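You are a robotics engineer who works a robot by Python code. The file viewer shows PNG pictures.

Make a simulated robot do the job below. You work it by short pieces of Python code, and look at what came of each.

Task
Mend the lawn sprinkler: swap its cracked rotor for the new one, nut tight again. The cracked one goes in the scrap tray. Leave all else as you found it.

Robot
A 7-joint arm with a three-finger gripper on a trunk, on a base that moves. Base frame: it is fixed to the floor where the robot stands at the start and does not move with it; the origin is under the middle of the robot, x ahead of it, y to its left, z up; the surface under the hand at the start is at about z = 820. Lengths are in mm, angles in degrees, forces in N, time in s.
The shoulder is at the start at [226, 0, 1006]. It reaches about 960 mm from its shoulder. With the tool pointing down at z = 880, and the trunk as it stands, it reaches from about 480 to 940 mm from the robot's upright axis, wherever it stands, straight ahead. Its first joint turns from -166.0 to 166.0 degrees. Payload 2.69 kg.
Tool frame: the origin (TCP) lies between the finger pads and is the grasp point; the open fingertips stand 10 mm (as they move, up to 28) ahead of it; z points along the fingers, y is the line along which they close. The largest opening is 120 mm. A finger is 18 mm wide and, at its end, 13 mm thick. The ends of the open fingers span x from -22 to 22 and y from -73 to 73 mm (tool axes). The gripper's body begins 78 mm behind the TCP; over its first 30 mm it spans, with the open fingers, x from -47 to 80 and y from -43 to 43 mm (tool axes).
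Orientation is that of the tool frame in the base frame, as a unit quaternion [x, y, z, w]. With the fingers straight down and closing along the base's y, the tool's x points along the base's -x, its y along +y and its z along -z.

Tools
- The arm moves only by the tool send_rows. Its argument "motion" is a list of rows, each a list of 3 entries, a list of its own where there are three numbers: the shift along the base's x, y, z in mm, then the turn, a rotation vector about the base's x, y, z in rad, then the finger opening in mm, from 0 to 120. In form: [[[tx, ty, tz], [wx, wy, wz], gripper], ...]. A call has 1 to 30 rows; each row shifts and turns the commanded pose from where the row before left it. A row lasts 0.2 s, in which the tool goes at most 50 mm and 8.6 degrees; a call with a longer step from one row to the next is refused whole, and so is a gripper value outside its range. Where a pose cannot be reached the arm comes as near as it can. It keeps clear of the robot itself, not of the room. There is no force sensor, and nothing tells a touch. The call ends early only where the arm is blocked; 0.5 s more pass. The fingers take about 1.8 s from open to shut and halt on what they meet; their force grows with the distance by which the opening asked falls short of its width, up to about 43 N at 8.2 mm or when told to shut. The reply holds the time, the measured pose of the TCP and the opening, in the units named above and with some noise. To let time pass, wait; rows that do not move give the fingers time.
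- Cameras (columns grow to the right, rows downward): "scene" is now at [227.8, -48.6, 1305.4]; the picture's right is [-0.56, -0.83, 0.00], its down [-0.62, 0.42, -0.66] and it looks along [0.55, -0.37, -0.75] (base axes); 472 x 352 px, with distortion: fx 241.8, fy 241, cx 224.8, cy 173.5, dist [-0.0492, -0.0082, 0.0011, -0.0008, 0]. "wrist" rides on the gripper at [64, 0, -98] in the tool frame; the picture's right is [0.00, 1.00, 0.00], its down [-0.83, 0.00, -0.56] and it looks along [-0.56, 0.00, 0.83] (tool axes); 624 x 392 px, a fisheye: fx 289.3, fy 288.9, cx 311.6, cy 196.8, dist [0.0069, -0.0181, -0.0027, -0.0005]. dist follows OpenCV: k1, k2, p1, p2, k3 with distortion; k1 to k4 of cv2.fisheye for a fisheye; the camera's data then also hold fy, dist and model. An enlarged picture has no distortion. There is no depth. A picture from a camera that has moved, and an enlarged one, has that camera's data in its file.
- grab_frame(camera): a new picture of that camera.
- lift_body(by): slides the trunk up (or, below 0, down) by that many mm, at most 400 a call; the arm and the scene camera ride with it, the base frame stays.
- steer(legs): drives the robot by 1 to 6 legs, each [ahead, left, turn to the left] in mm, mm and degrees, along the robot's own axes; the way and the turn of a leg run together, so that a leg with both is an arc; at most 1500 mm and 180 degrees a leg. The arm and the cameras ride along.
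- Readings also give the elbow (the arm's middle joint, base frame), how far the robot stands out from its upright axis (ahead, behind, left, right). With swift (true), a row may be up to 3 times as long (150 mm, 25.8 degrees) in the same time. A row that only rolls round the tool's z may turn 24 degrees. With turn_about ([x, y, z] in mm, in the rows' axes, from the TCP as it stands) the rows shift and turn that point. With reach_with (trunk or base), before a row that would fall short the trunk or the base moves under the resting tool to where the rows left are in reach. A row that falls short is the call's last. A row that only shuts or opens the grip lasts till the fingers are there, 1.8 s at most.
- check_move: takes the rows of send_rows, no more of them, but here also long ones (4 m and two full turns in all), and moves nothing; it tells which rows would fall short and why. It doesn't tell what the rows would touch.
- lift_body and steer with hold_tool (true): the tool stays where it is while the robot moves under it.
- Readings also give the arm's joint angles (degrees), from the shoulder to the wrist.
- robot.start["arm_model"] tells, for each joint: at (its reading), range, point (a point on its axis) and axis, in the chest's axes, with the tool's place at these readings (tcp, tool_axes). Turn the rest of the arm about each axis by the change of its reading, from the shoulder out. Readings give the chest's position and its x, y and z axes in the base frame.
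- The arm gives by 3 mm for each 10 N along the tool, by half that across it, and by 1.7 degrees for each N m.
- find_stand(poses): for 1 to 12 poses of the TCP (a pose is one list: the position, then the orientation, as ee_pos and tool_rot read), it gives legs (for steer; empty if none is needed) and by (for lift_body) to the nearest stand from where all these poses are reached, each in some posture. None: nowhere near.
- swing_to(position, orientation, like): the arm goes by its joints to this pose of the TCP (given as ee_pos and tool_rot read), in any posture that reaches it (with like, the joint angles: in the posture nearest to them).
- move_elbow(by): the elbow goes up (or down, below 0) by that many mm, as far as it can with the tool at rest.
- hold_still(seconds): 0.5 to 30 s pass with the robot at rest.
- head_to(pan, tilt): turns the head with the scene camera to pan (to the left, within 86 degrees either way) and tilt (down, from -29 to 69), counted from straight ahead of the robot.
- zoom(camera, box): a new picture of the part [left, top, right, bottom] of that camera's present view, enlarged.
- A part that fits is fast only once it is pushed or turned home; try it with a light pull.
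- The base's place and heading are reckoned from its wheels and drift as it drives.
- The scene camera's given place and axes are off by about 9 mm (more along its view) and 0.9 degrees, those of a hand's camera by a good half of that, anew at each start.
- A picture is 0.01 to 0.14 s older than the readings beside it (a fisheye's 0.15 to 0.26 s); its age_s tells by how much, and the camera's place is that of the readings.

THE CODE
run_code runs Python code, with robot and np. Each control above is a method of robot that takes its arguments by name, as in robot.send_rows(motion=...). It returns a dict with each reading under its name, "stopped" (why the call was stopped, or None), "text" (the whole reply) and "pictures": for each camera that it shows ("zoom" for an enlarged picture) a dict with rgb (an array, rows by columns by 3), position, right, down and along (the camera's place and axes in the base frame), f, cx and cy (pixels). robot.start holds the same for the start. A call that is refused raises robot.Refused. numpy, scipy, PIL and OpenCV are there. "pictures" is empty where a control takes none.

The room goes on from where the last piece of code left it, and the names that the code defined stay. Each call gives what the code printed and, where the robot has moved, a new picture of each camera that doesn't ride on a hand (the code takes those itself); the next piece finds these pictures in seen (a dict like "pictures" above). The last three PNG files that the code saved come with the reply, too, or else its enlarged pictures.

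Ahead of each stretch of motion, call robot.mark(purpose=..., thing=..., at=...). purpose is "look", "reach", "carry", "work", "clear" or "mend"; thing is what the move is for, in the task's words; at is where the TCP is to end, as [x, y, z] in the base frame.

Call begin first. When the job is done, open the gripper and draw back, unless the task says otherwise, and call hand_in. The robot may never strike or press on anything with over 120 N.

Request:
begin()

```text
The code runs in /workdir/runs/start0.
time_s: 0.0
ee_pos: [376.9, -277.2, 1062.6]
tool_rot: [0.0, 1.0, 0.0, 0.0]
gripper_width: 119.8
joint angles: [-12.0, 119.2, 55.0, 118.2, 47.0, 102.1, 59.7]
elbow: [528.4, 33.2, 1199.8]
trunk travel left (down, up): [-583.0, 30.0]
robot x, y, heading: [0.2, -0.6, -0.2]
stands out: [609.0, 306.0, 306.0, 359.0]
chest position: [127.0, -0.2, 1006.4]
chest axes: [[1.0, 0.0, 0.0], [0.0, 1.0, 0.0], [0.0, 0.0, 1.0]]
head pan, tilt: [-34.1, 48.6]
at 0 s; pictures: scene
```

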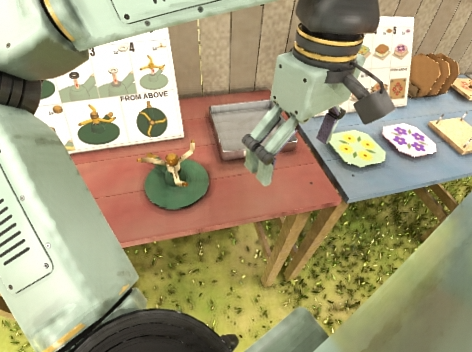

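```python
import numpy as np, cv2
from PIL import Image
print({k:v for k,v in robot.start.items() if k not in('pictures',)})
def save(p,name,s=1):
    im=Image.fromarray(p['rgb'])
    if s!=1: im=im.resize((int(im.width*s),int(im.height*s)),Image.LANCZOS)
    im.save(name)
r=robot.zoom(camera='scene',box=[20,20,200,160]); save(r['pictures']['zoom'],'a.png')
print({k:v for k,v in r['pictures']['zoom'].items() if k!='rgb'}, r['pictures']['zoom']['rgb'].shape)
r=robot.zoom(camera='scene',box=[125,125,225,215]); save(r['pictures']['zoom'],'b.png')
r=robot.grab_frame(camera='wrist'); save(r['pictures']['wrist'],'c.png',1.5)
print({k:v for k,v in r['pictures']['wrist'].items() if k!='rgb'})
```

```text
{'stopped': None, 'text': 'time_s: 0.0\nee_pos: [376.9, -277.2, 1062.6]\ntool_rot: [0.0, 1.0, 0.0, 0.0]\ngripper_width: 119.8\njoint angles: [-12.0, 119.2, 55.0, 118.2, 47.0, 102.1, 59.7]\nelbow: [528.4, 33.2, 1199.8]\ntrunk travel left (down, up): [-583.0, 30.0]\nrobot x, y, heading: [0.2, -0.6, -0.2]\nstands out: [609.0, 306.0, 306.0, 359.0]\nchest position: [127.0, -0.2, 1006.4]\nchest axes: [[1.0, 0.0, 0.0], [0.0, 1.0, 0.0], [0.0, 0.0, 1.0]]\nhead pan, tilt: [-34.1, 48.6]', 'time_s': 0.0, 'ee_pos': [376.9, -277.2, 1062.6], 'tool_rot': [0.0, 1.0, 0.0, 0.0], 'gripper_width': 119.8, 'joint angles': [-12.0, 119.2, 55.0, 118.2, 47.0, 102.1, 59.7], 'elbow': [528.4, 33.2, 1199.8], 'trunk travel left (down, up)': [-583.0, 30.0], 'robot x, y, heading': [0.2, -0.6, -0.2], 'stands out': [609.0, 306.0, 306.0, 359.0], 'chest position': [127.0, -0.2, 1006.4], 'chest axes': [[1.0, 0.0, 0.0], [0.0, 1.0, 0.0], [0.0, 0.0, 1.0]], 'head pan, tilt': [-34.1, 48.6], 'arm_model': {'at': [-12.04, 119.2, 55.04, 118.2, 47.02, 102.13, 59.7], 'range': [[-164.0, 164.0], [-66.0, 124.0], [-147.0, 147.0],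 [2.0, 147.0], [-164.0, 164.0], [-115.0, 115.0], [-172.0, 172.0]], 'point': [[100.0, 0.0, 100.0], [100.0, 0.0, 0.0], [192.2, 19.7, 52.7], [403.7, 35.2, 193.3], [371.7, -70.7, 241.0], [250.9, -277.2, 292.5], [250.8, -277.2, 222.5]], 'axis': [[0.0, 0.0, -1.0], [0.2086, -0.978, 0.0], [0.8537, 0.1821, 0.4878], [0.5105, -0.477, -0.7155], [-0.4937, -0.8438, 0.2103], [0.8631, -0.505, -0.0003], [-0.0003, 0.0, -1.0]], 'slides': [False, False, False, False, False, False, False], 'tcp': [250.8, -277.3, 57.1], 'tool_axes': [[-1.0, 0.0005, 0.0003], [0.0005, 1.0, 0.0], [-0.0003, 0.0, -1.0]]}}
{'position': array([ 227.8,  -48.6, 1305.4]), 'right': array([-0.5608, -0.8279,  0.    ]), 'down': array([-0.6211,  0.4207, -0.6613]), 'along': array([ 0.5475, -0.3709, -0.7501]), 'f': 549.9, 'cx': 516.9, 'cy': 381.5, 'age_s': 0.021} (351, 472, 3)
{'position': array([ 312.7, -278.1, 1161.3]), 'right': array([-3.8e-03,  1.0e+00,  2.0e-04]), 'down': array([0.8314, 0.0031, 0.5555]), 'along': array([ 0.5555,  0.0023, -0.8314]), 'f': 289.3, 'cx': 311.6, 'cy': 196.8, 'fy': 288.9, 'dist': array([ 0.0069, -0.0181, -0.0027, -0.0005]), 'model': 'fisheye', 'age_s': 0.189}
at 0 s; pictures: a.png, b.png, c.png
```

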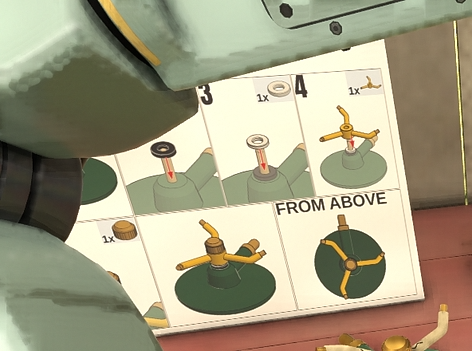

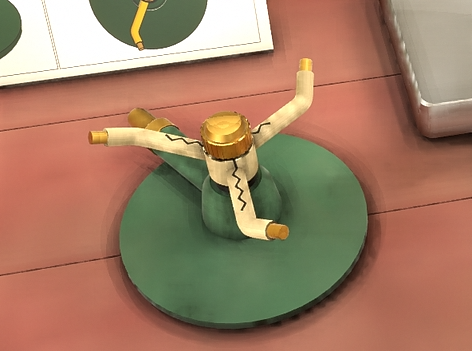

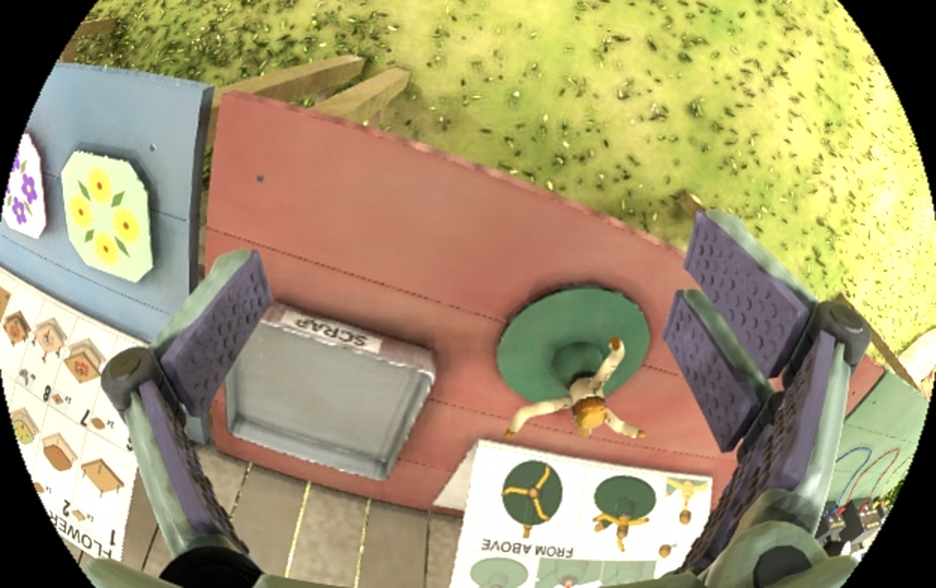

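```python
r=robot.zoom(camera='wrist',box=[290,270,500,392]); save(r['pictures']['zoom'],'a.png',1.5)
r=robot.zoom(camera='wrist',box=[430,140,624,392]); save(r['pictures']['zoom'],'b.png',1.5)
r=robot.grab_frame(camera='scene'); save(r['pictures']['scene'],'c.png',2)
print({k:v for k,v in r['pictures']['scene'].items() if k!='rgb'})
```

```text
{'position': array([ 227.8,  -48.6, 1305.4]), 'right': array([-0.5608, -0.8279,  0.    ]), 'down': array([-0.6211,  0.4207, -0.6613]), 'along': array([ 0.5475, -0.3709, -0.7501]), 'f': 241.8, 'cx': 224.8, 'cy': 173.5, 'fy': 241.0, 'dist': array([-0.0492, -0.0082,  0.0011, -0.0008,  0.    ]), 'model': 'radial', 'age_s': 0.021}
at 0 s; pictures: a.png, b.png, c.png
```

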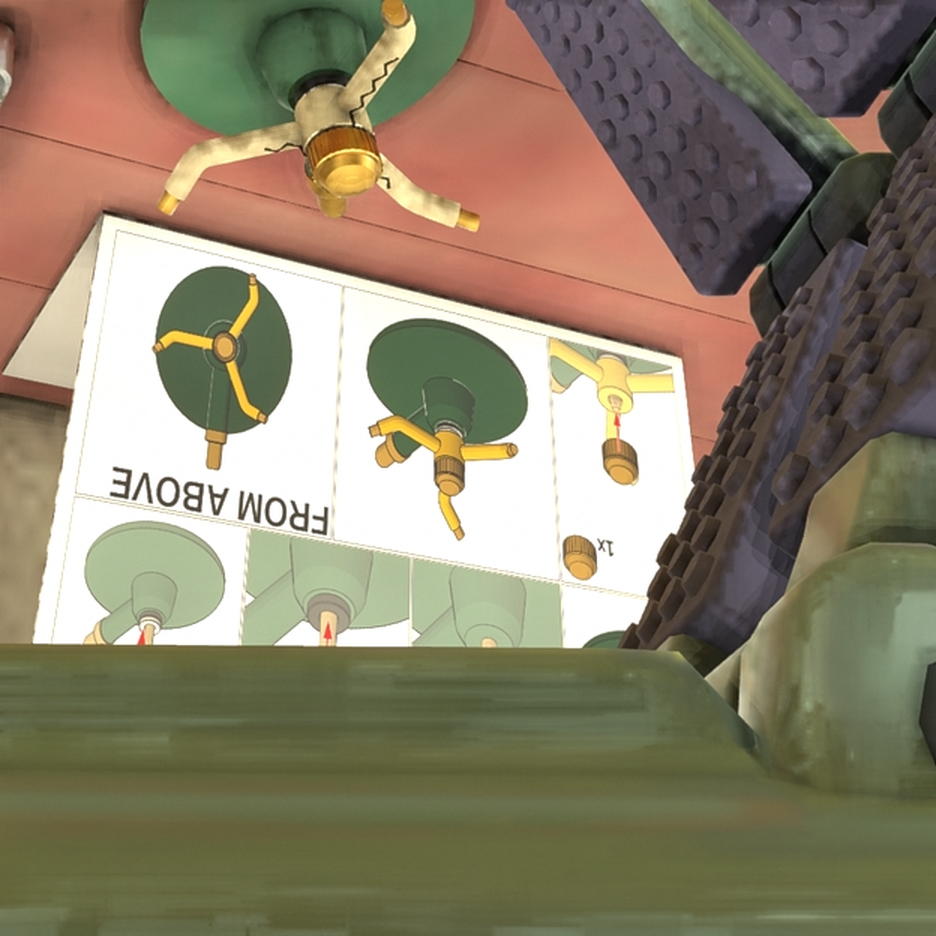

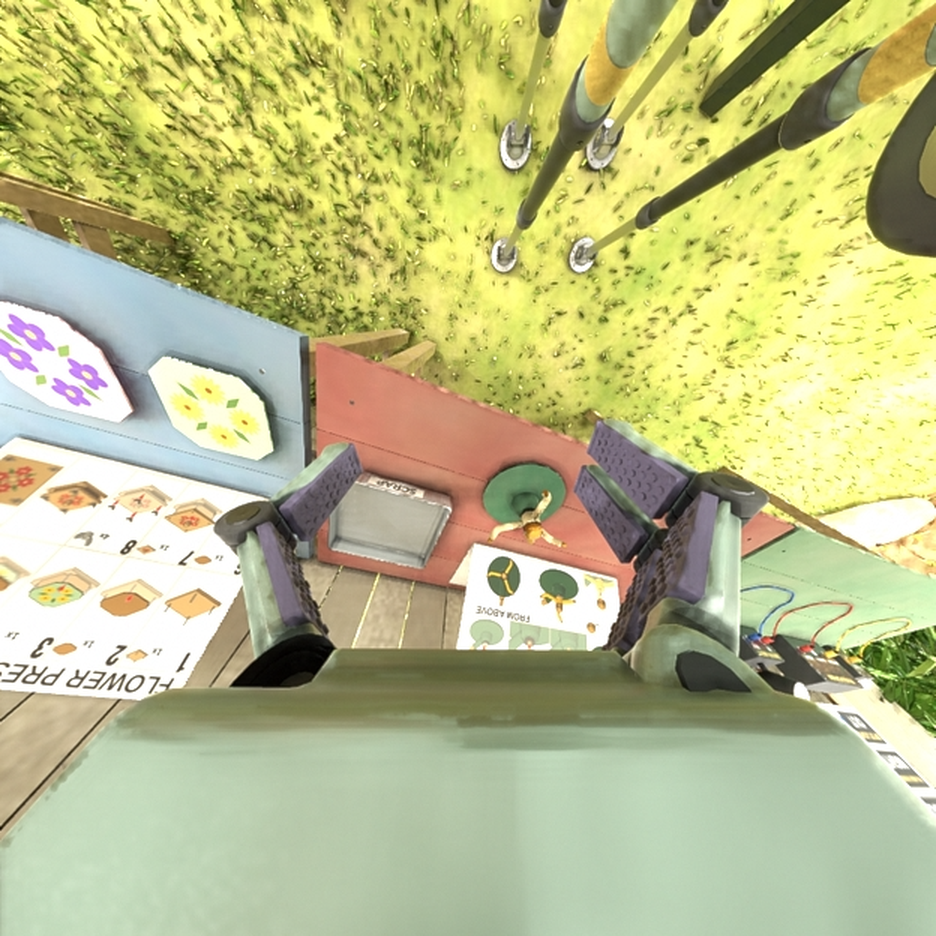

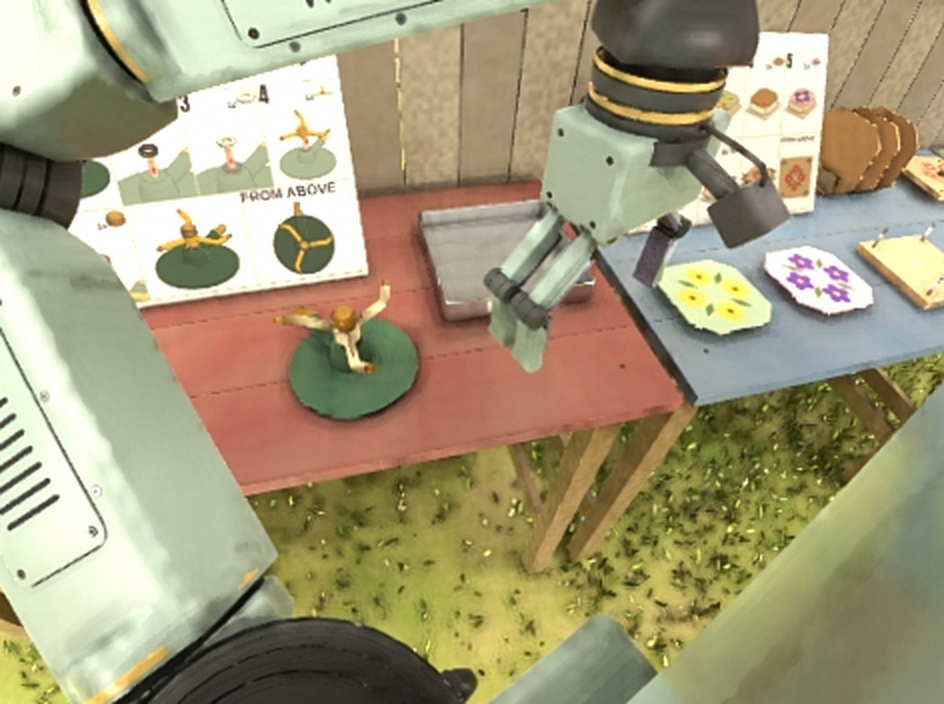

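```python
from scipy.spatial.transform import Rotation as Rot
def ray(p,u,v):
    m=p.get('model')
    K=np.array([[p['f'],0,p['cx']],[0,p.get('fy',p['f']),p['cy']],[0,0,1.]])
    pt=np.array([[[u,v]]],float)
    if m=='fisheye': x,y=cv2.fisheye.undistortPoints(pt,K,np.array(p['dist']))[0,0]
    elif m=='radial': x,y=cv2.undistortPoints(pt,K,np.array(p['dist']))[0,0]
    else: x,y=(u-p['cx'])/p['f'],(v-p['cy'])/p['f']
    d=p['along']+x*p['right']+y*p['down']; return d/np.linalg.norm(d)
def onz(p,u,v,z):
    d=ray(p,u,v); return p['position']+d*(z-p['position'][2])/d[2]
def proj(p,X):
    X=np.atleast_2d(np.array(X,float))-p['position']
    c=np.stack([X@p['right'],X@p['down'],X@p['along']],1)
    K=np.array([[p['f'],0,p['cx']],[0,p.get('fy',p['f']),p['cy']],[0,0,1.]])
    m=p.get('model')
    if m=='fisheye': return cv2.fisheye.projectPoints(c[None],np.zeros(3),np.zeros(3),K,np.array(p['dist']))[0][0]
    if m=='radial': return cv2.projectPoints(c,np.zeros(3),np.zeros(3),K,np.array(p['dist']))[0][:,0]
    return np.stack([c[:,0]/c[:,2]*p['f']+p['cx'],c[:,1]/c[:,2]*p['f']+p['cy']],1)
def tri(obs):
    A=np.zeros((3,3));b=np.zeros(3)
    for p,u,v in obs:
        d=ray(p,u,v);M=np.eye(3)-np.outer(d,d);A+=M;b+=M@p['position']
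    X=np.linalg.solve(A,b)
    return X,[round(float(np.linalg.norm(np.cross(X-p['position'],ray(p,u,v)))),1) for p,u,v in obs]
np.set_printoptions(precision=1,suppress=True)
S0=robot.grab_frame(camera='scene')['pictures']['scene']
W0=robot.grab_frame(camera='wrist')['pictures']['wrist']
for n,a,b in [('nut',(343/2,316/2),(590/1.5,415/1.5)),('corner',(690/2,401/2),(220/1.5,92/1.5)),('screw',(622/2,366/2),(261/1.5,178/1.5)),('cardcorner',(368/2,275/2),(478/1.5,440/1.5)),('tip1',(370/2,369/2),(617/1.5,343/1.5)),('tip2',(386/2,283/2),(509/1.5,435/1.5)),('tip3',(277/2,321/2),(643/1.5,435/1.5))]:
    print(n,tri([(S0,*a),(W0,*b)]))
for n,a in [('base',(353,370)),('edge',(250,493)),('edge2',(690,401)),('tray',(440,320)),('tray',(592,300)),('tray',(420,230)),('cardL',(145,308))]:
    print(n,onz(S0,a[0]/2,a[1]/2,820))
r=robot.zoom(camera='scene',box=[20,130,120,260]); save(r['pictures']['zoom'],'a.png',1.5)
r=robot.zoom(camera='wrist',box=[430,170,560,330]); save(r['pictures']['zoom'],'b.png',1.5)
```

```text
nut (array([ 615. , -165.9,  913.6]), [4.9, 4.9])
corner (array([ 337.4, -479. ,  828.7]), [3.3, 3.3])
screw (array([ 423. , -456.7,  820.7]), [5.6, 5.6])
cardcorner (array([ 766. , -263.7,  823.5]), [4.2, 4.2])
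tip1 (array([ 533.4, -157.2,  908. ]), [4.6, 4.6])
tip2 (array([ 646.6, -237.9,  907. ]), [3.4, 3.4])
tip3 (array([ 652.9, -100.6,  912.1]), [4.1, 4.1])
base [ 619.  -163.6  820. ]
edge [529.1   4.3 820. ]
edge2 [ 342.  -484.5  820. ]
tray [ 631.8 -305.9  820. ]
tray [ 541.2 -514.3  820. ]
tray [ 832.1 -396.9  820. ]
cardL [898.1  39.8 820. ]
at 0 s; pictures: a.png, b.png
```

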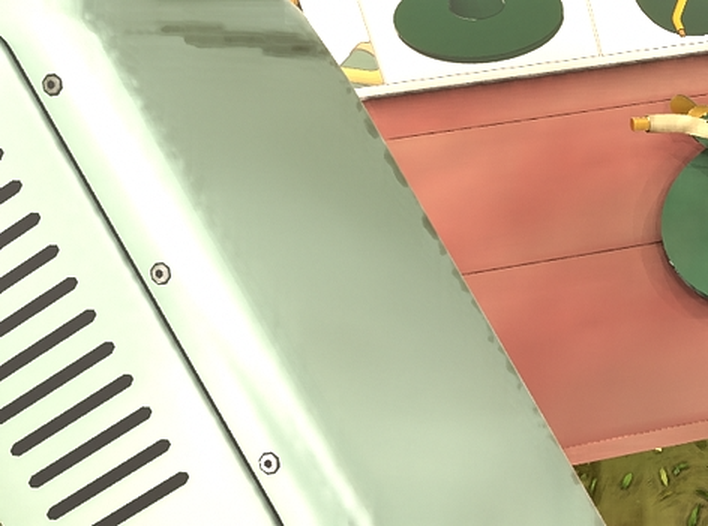

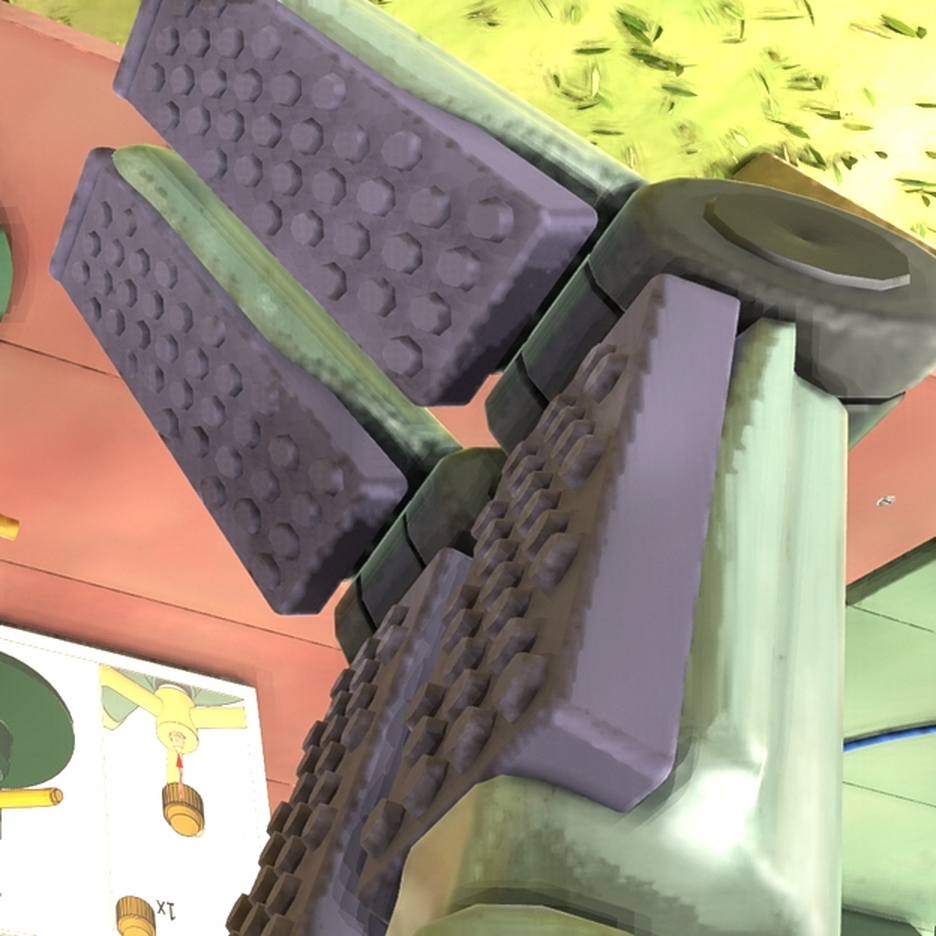

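```python
Z1=robot.zoom(camera='scene',box=[150,145,198,181])['pictures']['zoom']; save(Z1,'a.png',2)
Z2=robot.zoom(camera='wrist',box=[365,235,420,295])['pictures']['zoom']; save(Z2,'b.png',1.5)
Z3=robot.zoom(camera='scene',box=[30,25,190,155])['pictures']['zoom']; save(Z3,'c.png',2)
for Z in (Z1,Z2): print({k:v for k,v in Z.items() if k!='rgb'},Z['rgb'].shape)
```

```text
{'position': array([ 227.8,  -48.6, 1305.4]), 'right': array([-0.6, -0.8,  0. ]), 'down': array([-0.6,  0.4, -0.7]), 'along': array([ 0.5, -0.4, -0.8]), 'f': 2331.8, 'cx': 727.6, 'cy': 277.8, 'age_s': 0.021} (351, 472, 3)
{'position': array([ 312.7, -278.1, 1161.3]), 'right': array([-0.,  1.,  0.]), 'down': array([0.8, 0. , 0.6]), 'along': array([ 0.6,  0. , -0.8]), 'f': 2327.8, 'cx': -383.7, 'cy': -277.7, 'age_s': 0.189} (624, 624, 3)
at 0 s; pictures: a.png, b.png, c.png
```

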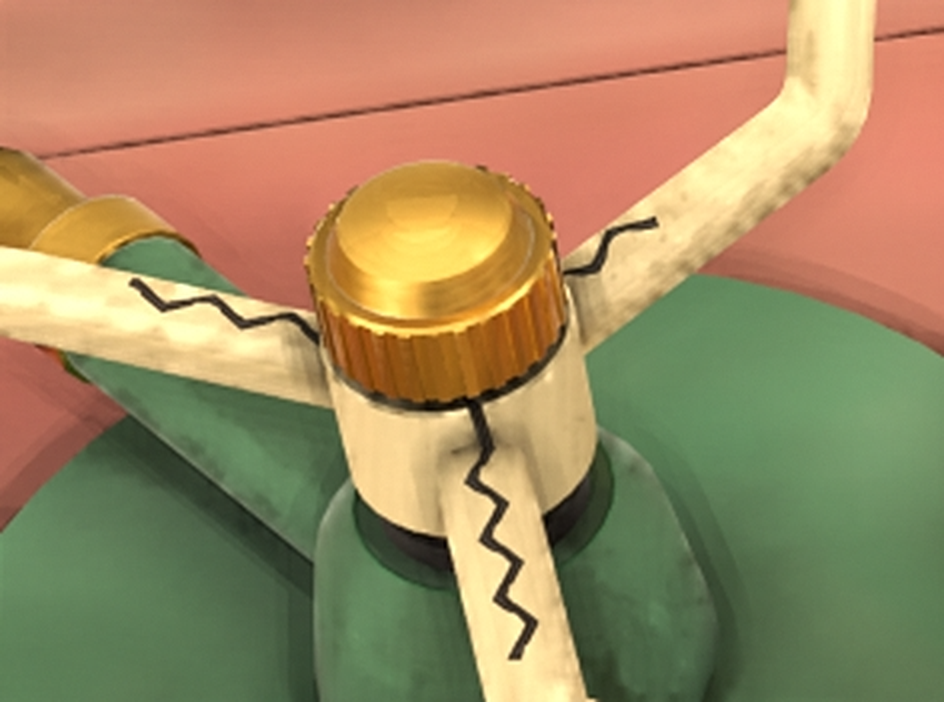

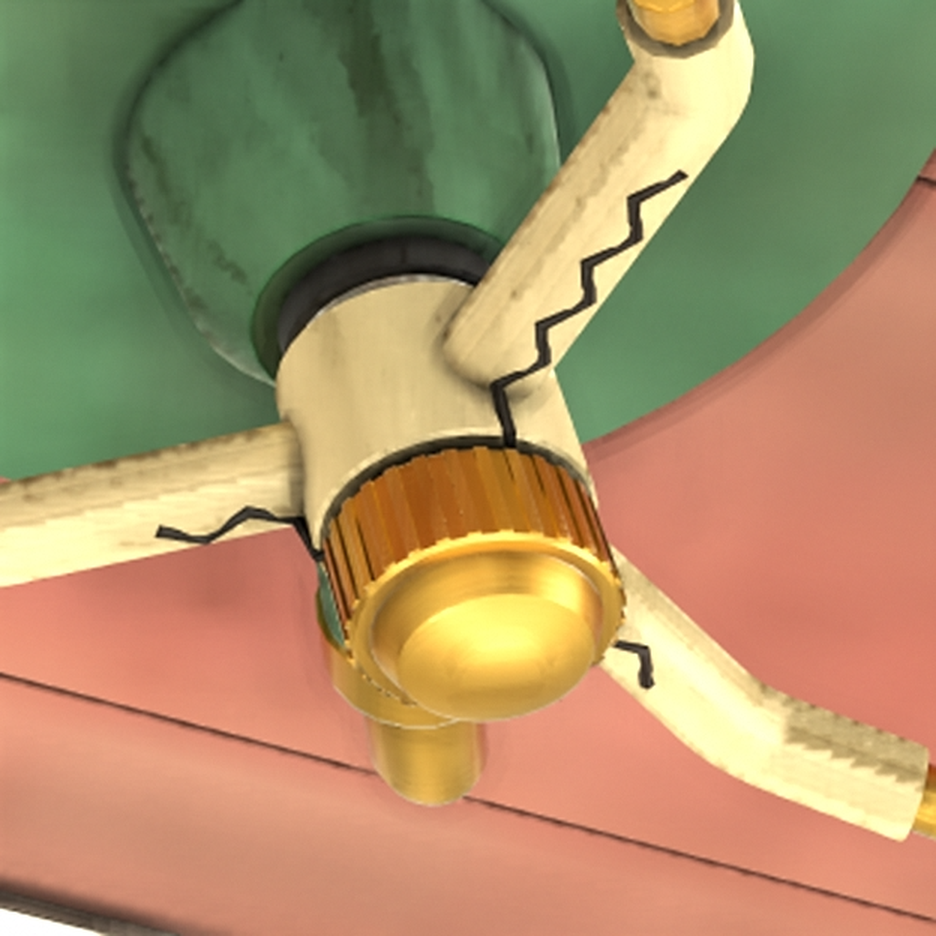

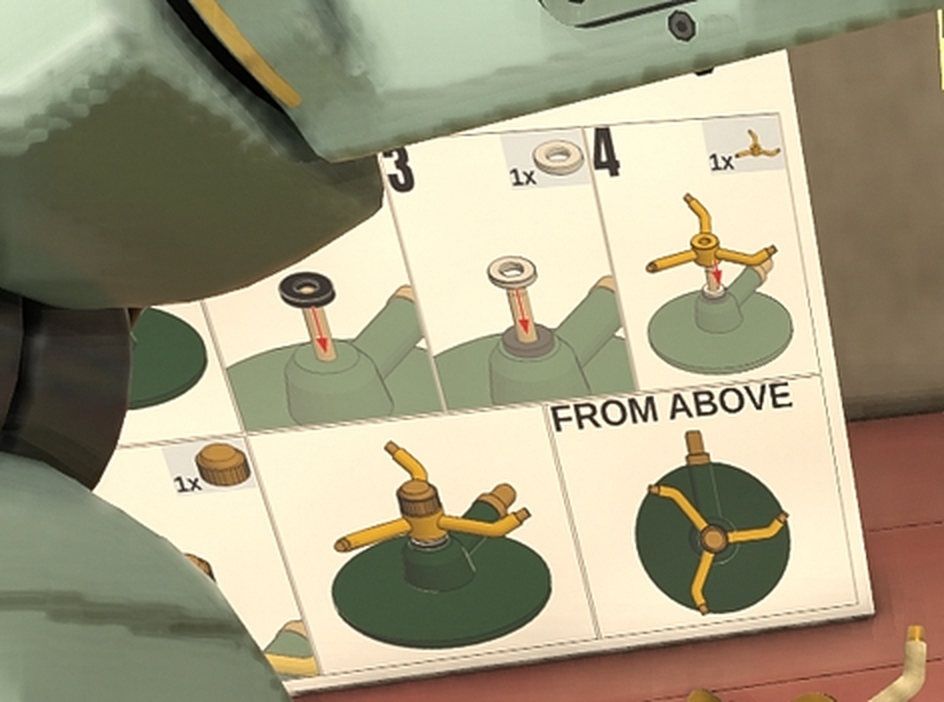

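```python
DOWN=Rot.from_quat([0,1,0,0])
def yawR(a): return Rot.from_euler('z',a,degrees=True)*DOWN
cmd={'p':np.array(robot.start['ee_pos'],float),'yaw':0.0,'g':120.0}
last={}
def show(r):
    global last; last=r
    R=Rot.from_quat(r['tool_rot']); e=(R*DOWN.inv()).as_euler('zyx',degrees=True)
    print('t',r['time_s'],'pos',r['ee_pos'],'yaw,pitch,roll',np.round(e,2).tolist(),'grip',r['gripper_width'],'J',r['joint angles'],'elbow',r['elbow'],'stopped',r['stopped'],'| cmd',cmd['p'],round(cmd['yaw'],1))
def seg(p=None,yaw=None,g=None,v=40,w=8,n=None,st=None):
    st=cmd if st is None else st
    p=st['p'] if p is None else np.array(p,float); yaw=st['yaw'] if yaw is None else yaw; g=st['g'] if g is None else g
    d=p-st['p']; a=yaw-st['yaw']
    if n is None: n=max(1,int(np.ceil(np.linalg.norm(d)/v)),int(np.ceil(abs(a)/w)))
    rows=[[(d/n).tolist(),[0,0,float(np.radians(a/n))],float(st['g']+(g-st['g'])*(i+1)/n)] for i in range(n)]
    st['p']=p.copy(); st['yaw']=yaw; st['g']=g
    return rows
def go(rows,**k):
    for i in range(0,len(rows),30):
        r=robot.send_rows(motion=rows[i:i+30],**k)
        if r['stopped']: print(r['text']); break
    show(r); return r
def wpic(): return robot.grab_frame(camera='wrist')['pictures']['wrist']
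def zoomat(cam,P,X,half):
    u,v=proj(P,X)[0]
    H,W=P['rgb'].shape[:2]
    hy=half if cam=='wrist' else half*0.75
    b=[int(max(0,u-half)),int(max(0,v-hy)),int(min(W,u+half)),int(min(H,v+hy))]
    return robot.zoom(camera=cam,box=b)['pictures']['zoom']
robot.mark(purpose='reach',thing='nut',at=[615,-166,935])
r=go(seg([555,-185,1020],0,70))
W1=wpic(); save(W1,'a.png',1.5)
print(r['text'])
```

```text
t 1.8 pos [553.8, -183.7, 1021.5] yaw,pitch,roll [-0.11, -0.11, -0.0] grip 70.1 J [-33.3, 109.4, 61.5, 113.8, 59.8, 106.1, 90.4] elbow [521.7, 157.8, 1139.6] stopped None | cmd [ 555. -185. 1020.] 0
time_s: 1.8
ee_pos: [553.8, -183.7, 1021.5]
tool_rot: [0.001, 1.0, 0.0, 0.001]
gripper_width: 70.1
joint angles: [-33.3, 109.4, 61.5, 113.8, 59.8, 106.1, 90.4]
elbow: [521.7, 157.8, 1139.6]
joints allow a turn about the tool's z of: [80.0, -270.0]
trunk travel left (down, up): [-583.0, 30.0]
robot x, y, heading: [0.2, -0.6, -0.2]
stands out: [615.0, 306.0, 306.0, 306.0]
chest position: [126.8, 1.0, 1003.3]
chest axes: [[1.0, 0.0, 0.0002], [0.0, 1.0, 0.0001], [-0.0002, -0.0001, 1.0]]
head pan, tilt: [-34.1, 48.6]
at 2 s; pictures: scene, a.png
```

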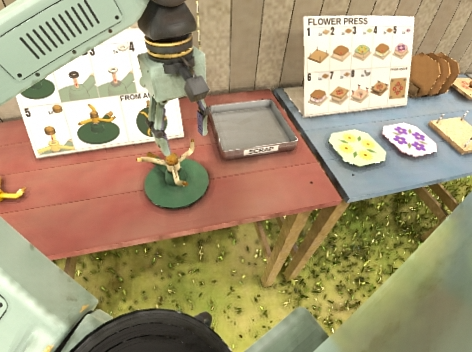

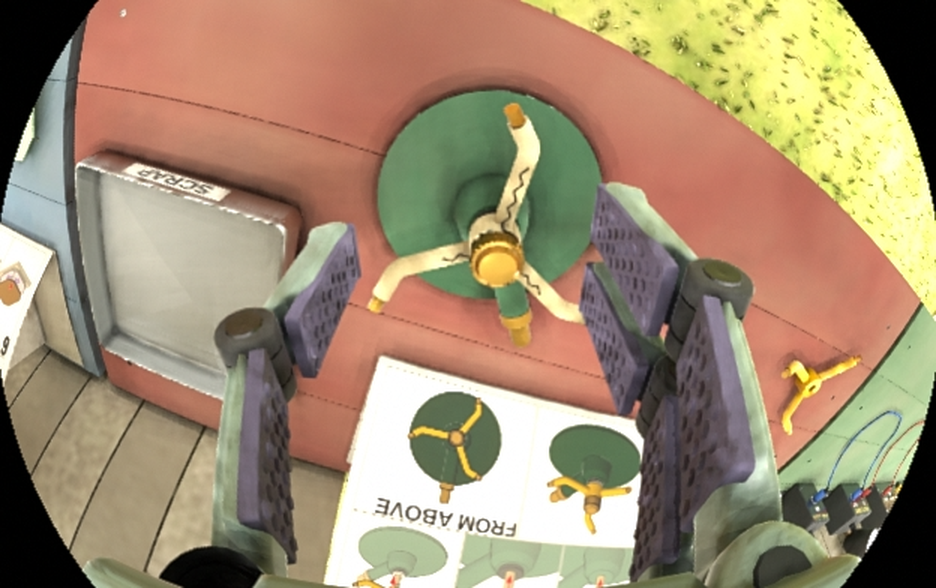

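```python
S1=seen['scene']
Z4=robot.zoom(camera='wrist',box=[295,125,365,195])['pictures']['zoom']; save(Z4,'a.png',1.5)
Z5=robot.zoom(camera='wrist',box=[505,220,585,300])['pictures']['zoom']; save(Z5,'b.png',1.5)
Z6=robot.zoom(camera='scene',box=[0,160,64,208])['pictures']['zoom']; save(Z6,'c.png',2)
print(tri([(W1,811/1.5,383/1.5),(S1,0,195)]))
print(onz(W1,811/1.5,383/1.5,840))
```

```text
(array([784.9, 209.6, 865.4]), [2.8, 2.8])
[809.6 244.6 840. ]
at 2 s; pictures: a.png, b.png, c.png
```

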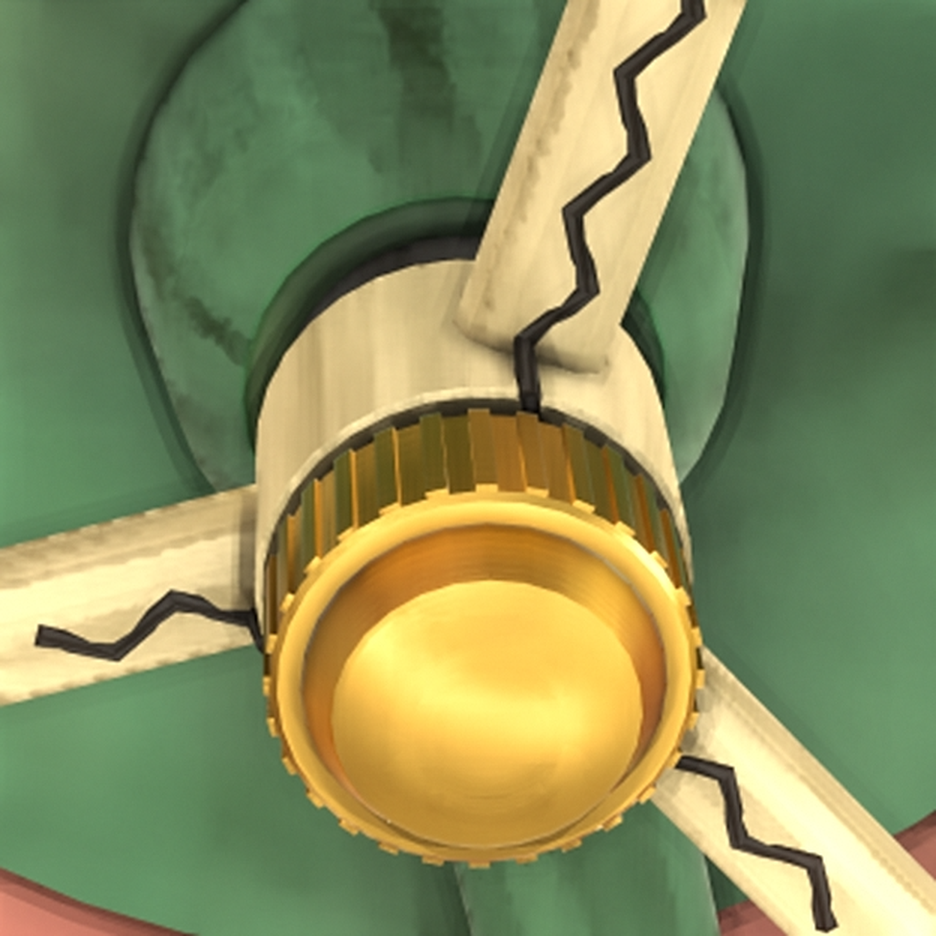

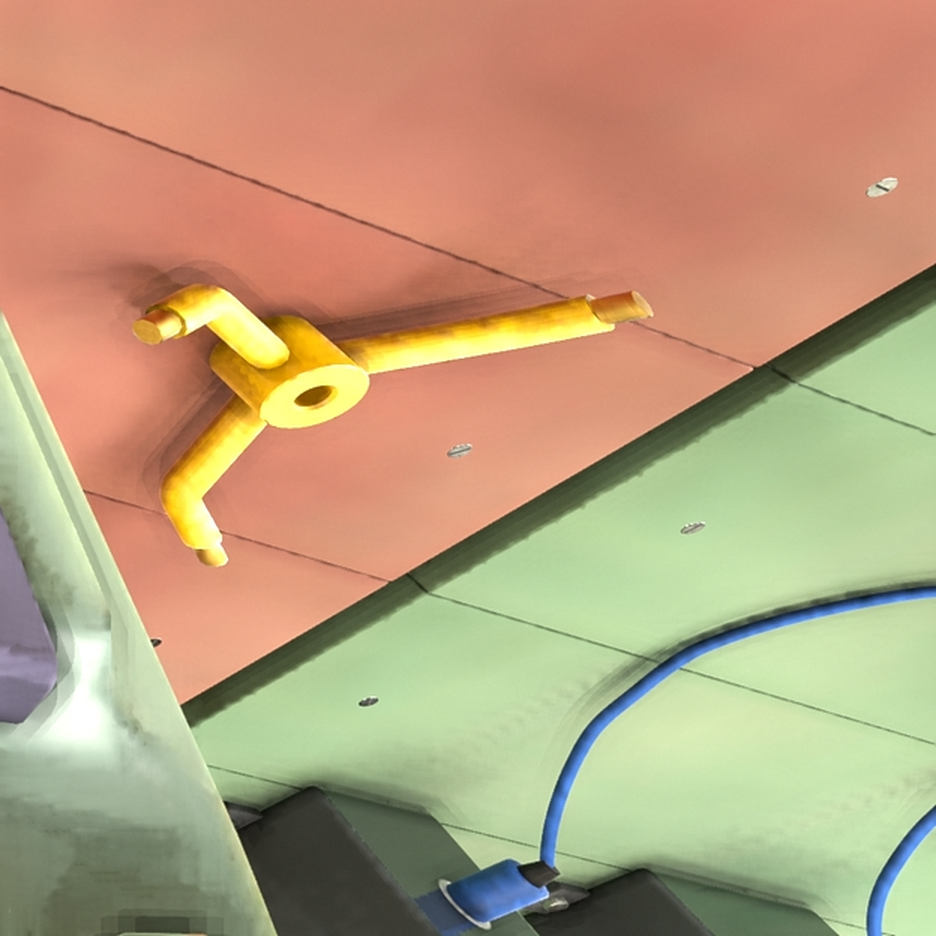

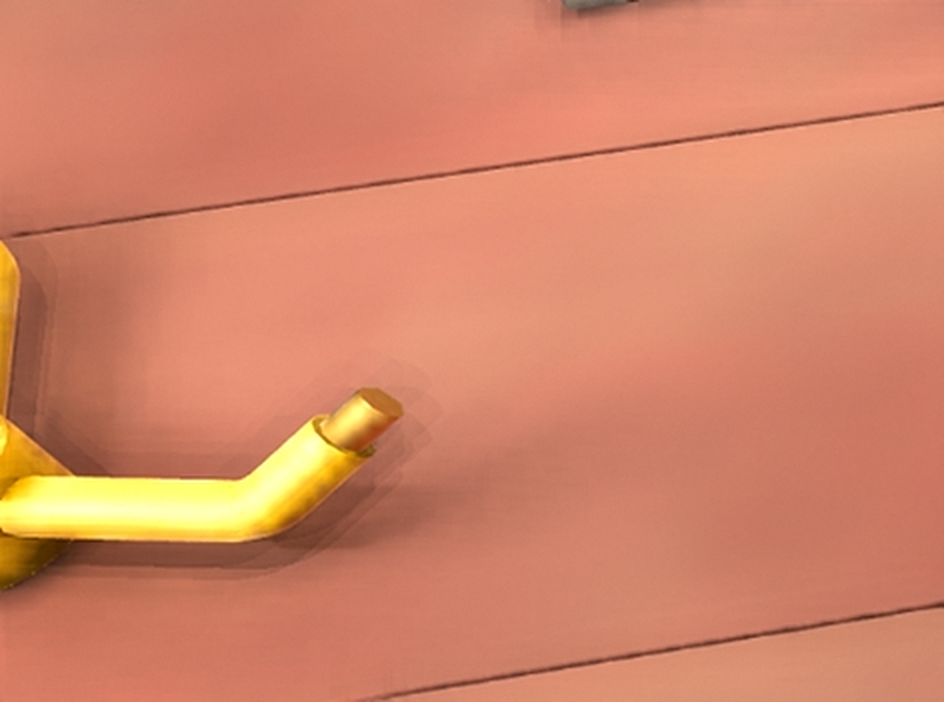

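```python
def U(u,v,s): return ((u+0.5)/s-0.5,(v+0.5)/s-0.5)
o1=(Z1,*U(425.5,225.5,2));o2=(Z2,*U(495.5,657.5,1.5));o4=(Z4,*U(487,713,1.5))
print(tri([o2,o4]),tri([o1,o4]),tri([o1,o2,o4]))
N,_=tri([o2,o4])
def circ(c,r,z,n=90):
    t=np.linspace(0,2*np.pi,n); return np.stack([c[0]+r*np.cos(t),c[1]+r*np.sin(t),np.full(n,z)],1)
def overlay(P,curves,name,s=1.5,pts=()):
    im=cv2.resize(P['rgb'],None,fx=s,fy=s,interpolation=cv2.INTER_CUBIC).copy()
    cols=[(255,0,0),(0,0,255),(0,255,255),(255,0,255),(255,255,255),(0,255,0),(0,0,0)]
    for i,c in enumerate(curves):
        uv=(proj(P,c)+0.5)*s-0.5
        cv2.polylines(im,[np.round(uv*16).astype(np.int32)],False,cols[i%7],1,cv2.LINE_AA,4)
    for X in pts:
        u,v=(proj(P,X)[0]+0.5)*s-0.5; cv2.drawMarker(im,(int(round(u)),int(round(v))),(255,0,0),cv2.MARKER_CROSS,14,1)
    Image.fromarray(im).save(name)
z=N[2]
cs=[circ(N,10,z),circ(N,14.2,z-5),circ(N,14.2,z-19),circ(N,15,z-20),circ(N,15,z-46),circ(N,14,z-52),circ(N,80,z-85)]
overlay(Z2,cs,'a.png');overlay(Z4,cs,'b.png')
```

```text
(array([ 604.5, -166.7,  923.5]), [0.2, 0.2]) (array([ 601.1, -165.3,  934.8]), [3.6, 3.6]) (array([ 606.3, -166.2,  925.7]), [5.5, 3.0, 2.7])
at 2 s; pictures: a.png, b.png
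```

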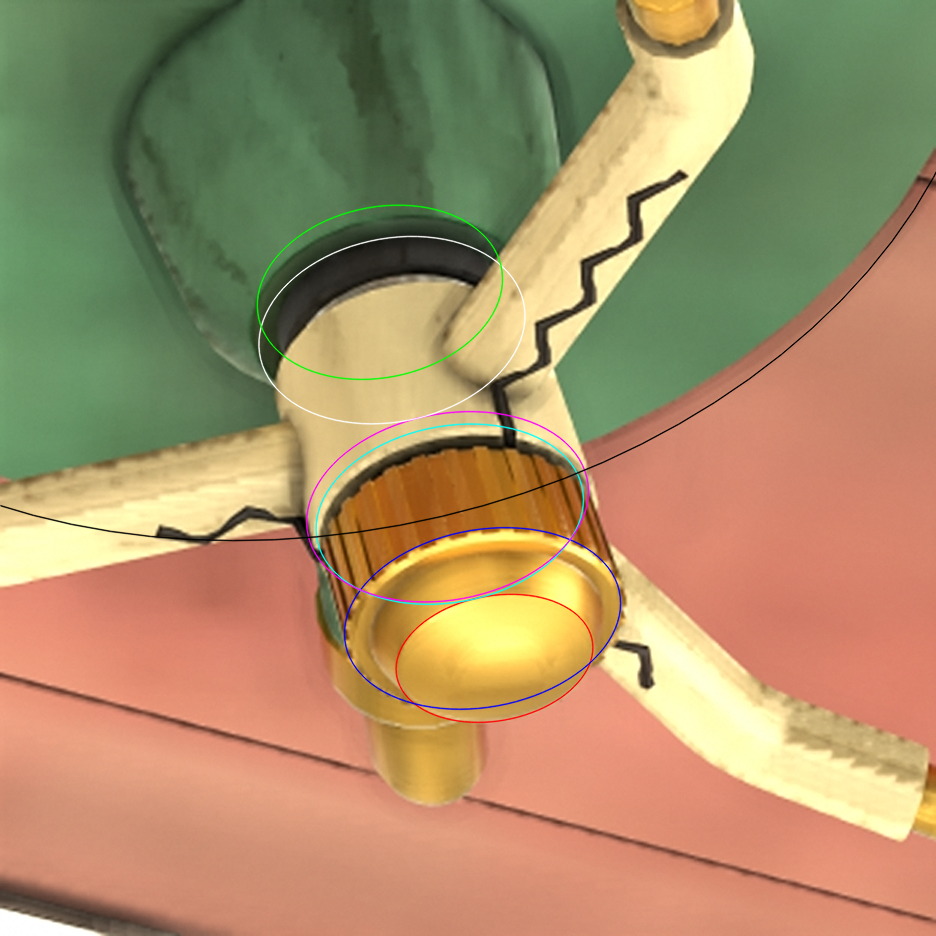

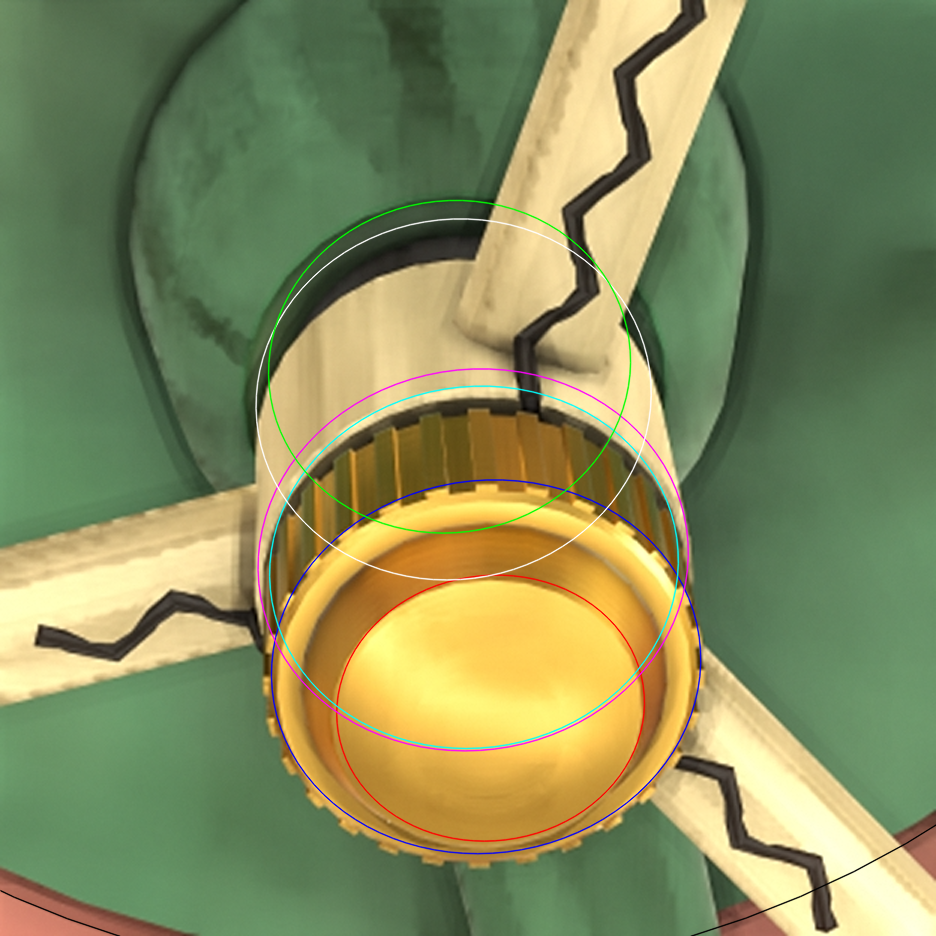

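```python
r=go(seg([605,-167,980],-65,52,w=8.2))
W2=wpic(); save(W2,'a.png',1.5)
Z7=zoomat('wrist',W2,N,45); overlay(Z7,[circ(N,10,z),circ(N,14.2,z-5)],'b.png')
S2=robot.grab_frame(camera='scene')['pictures']['scene']
Z8=zoomat('scene',S2,N+[0,0,15],40); save(Z8,'c.png',2)
R2=r;print(r['text'])
```

```text
t 3.8 pos [604.6, -167.1, 979.3] yaw,pitch,roll [-64.93, 0.41, -0.01] grip 51.8 J [-34.3, 103.7, 66.6, 111.2, 67.7, 105.9, 162.0] elbow [528.3, 169.3, 1103.9] stopped None | cmd [ 605. -167.  980.] -65
time_s: 3.8
ee_pos: [604.6, -167.1, 979.3]
tool_rot: [0.537, 0.844, -0.002, -0.003]
gripper_width: 51.8
joint angles: [-34.3, 103.7, 66.6, 111.2, 67.7, 105.9, 162.0]
elbow: [528.3, 169.3, 1103.9]
joints allow a turn about the tool's z of: [10.0, -340.0]
trunk travel left (down, up): [-583.0, 30.0]
robot x, y, heading: [0.2, -0.6, -0.2]
stands out: [654.0, 306.0, 306.0, 306.0]
chest position: [125.3, 1.4, 1004.8]
chest axes: [[1.0, 0.0, -0.0001], [0.0, 1.0, 0.0], [0.0001, 0.0, 1.0]]
head pan, tilt: [-34.1, 48.6]
at 4 s; pictures: scene, a.png, b.png, c.png
```

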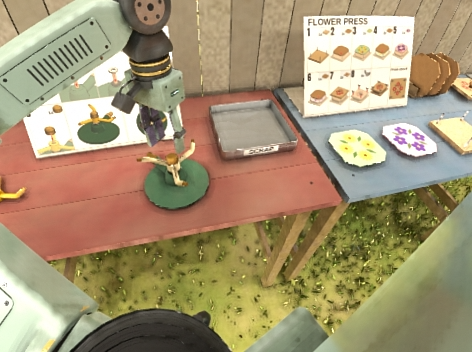

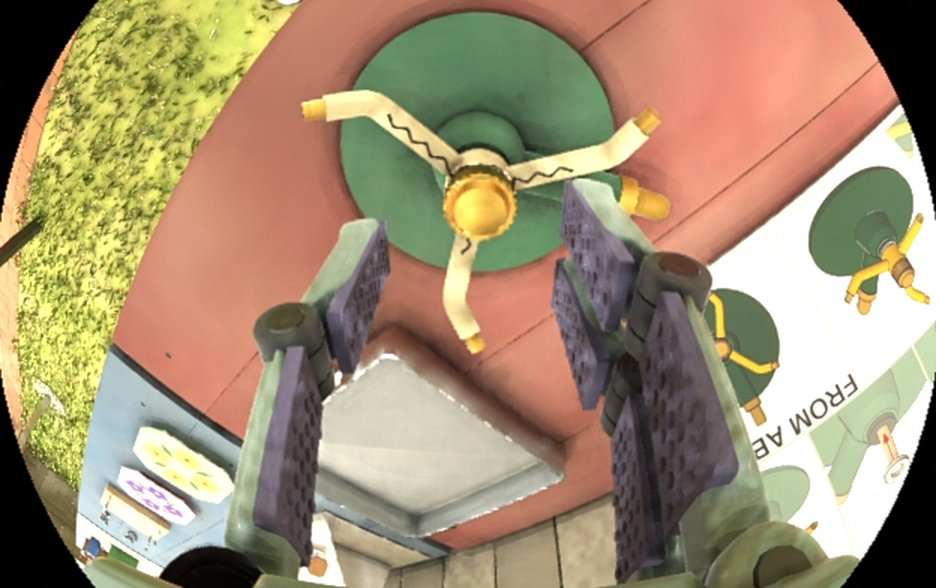

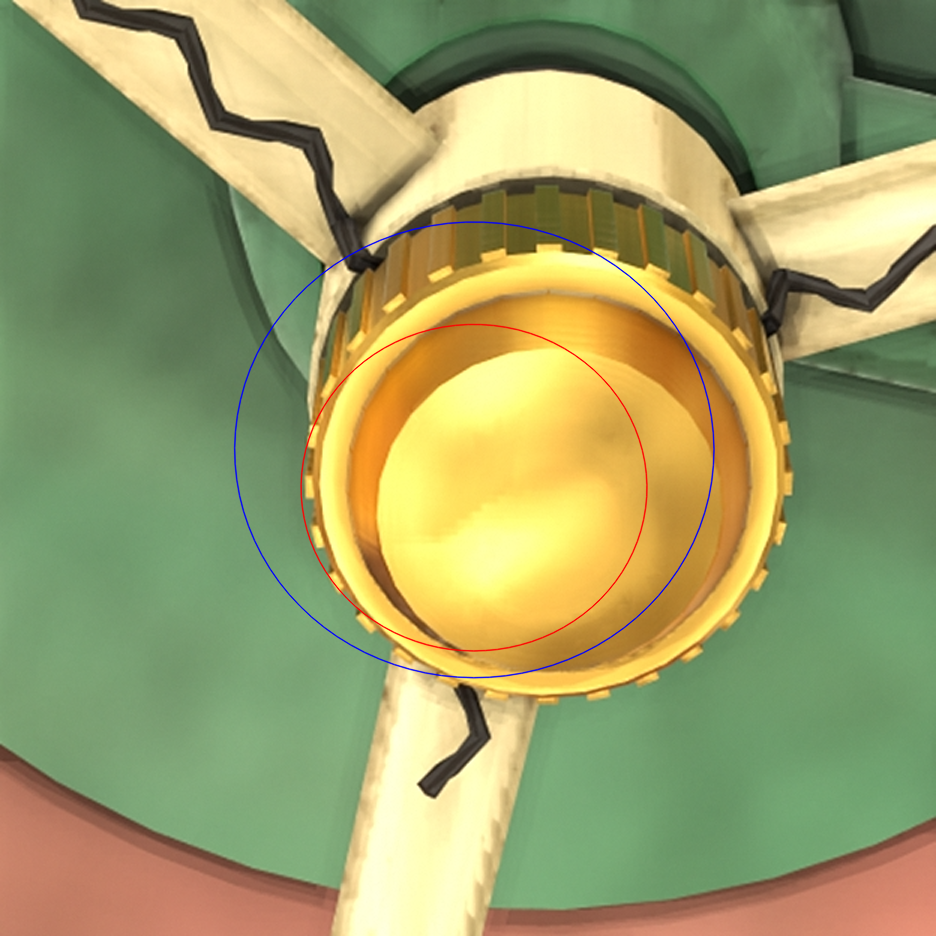

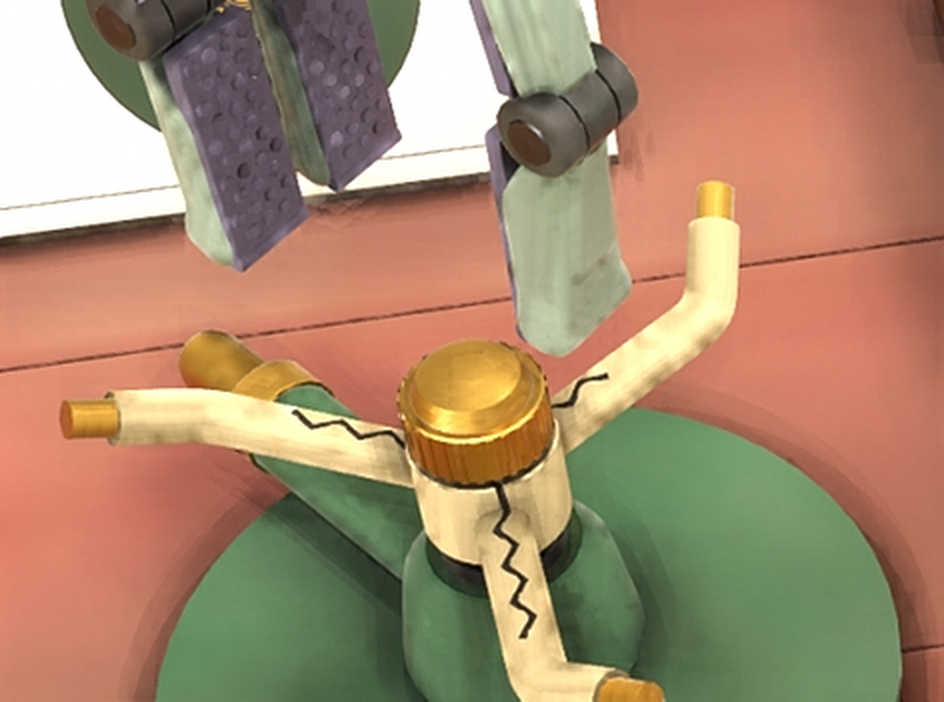

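```python
F1=robot.zoom(camera='wrist',box=[200,135,310,255])['pictures']['zoom']; save(F1,'a.png',1.5)
F2=robot.zoom(camera='wrist',box=[330,110,500,280])['pictures']['zoom']; save(F2,'b.png',1.5)
F3=robot.zoom(camera='wrist',box=[190,0,460,250])['pictures']['zoom']; save(F3,'c.png',1.5)
def toolpose(r): return np.array(r['ee_pos'],float),Rot.from_quat(r['tool_rot'])
p,R=toolpose(R2)
print(R.inv().apply(W2['position']-p),[np.round(R.inv().apply(W2[k]),4).tolist() for k in('right','down','along')])
for i in range(5):
    r=robot.grab_frame(camera='wrist'); print(r.get('ee_pos'),r.get('tool_rot'),r['pictures']['wrist']['position'].tolist(),r['pictures']['wrist']['along'].tolist())
```

```text
[ 64.2  -0.4 -98.6] [[0.0041, 1.0, -0.0005], [-0.8303, 0.0031, -0.5573], [-0.5572, 0.0028, 0.8303]]
None None [577.7, -109.1, 1078.1] [0.2326, -0.5037, -0.8319]
None None [577.7, -109.1, 1078.1] [0.2326, -0.5037, -0.8319]
None None [577.7, -109.1, 1078.1] [0.2326, -0.5037, -0.8319]
None None [577.7, -109.1, 1078.1] [0.2326, -0.5037, -0.8319]
None None [577.7, -109.1, 1078.1] [0.2326, -0.5037, -0.8319]
at 4 s; pictures: a.png, b.png, c.png
```

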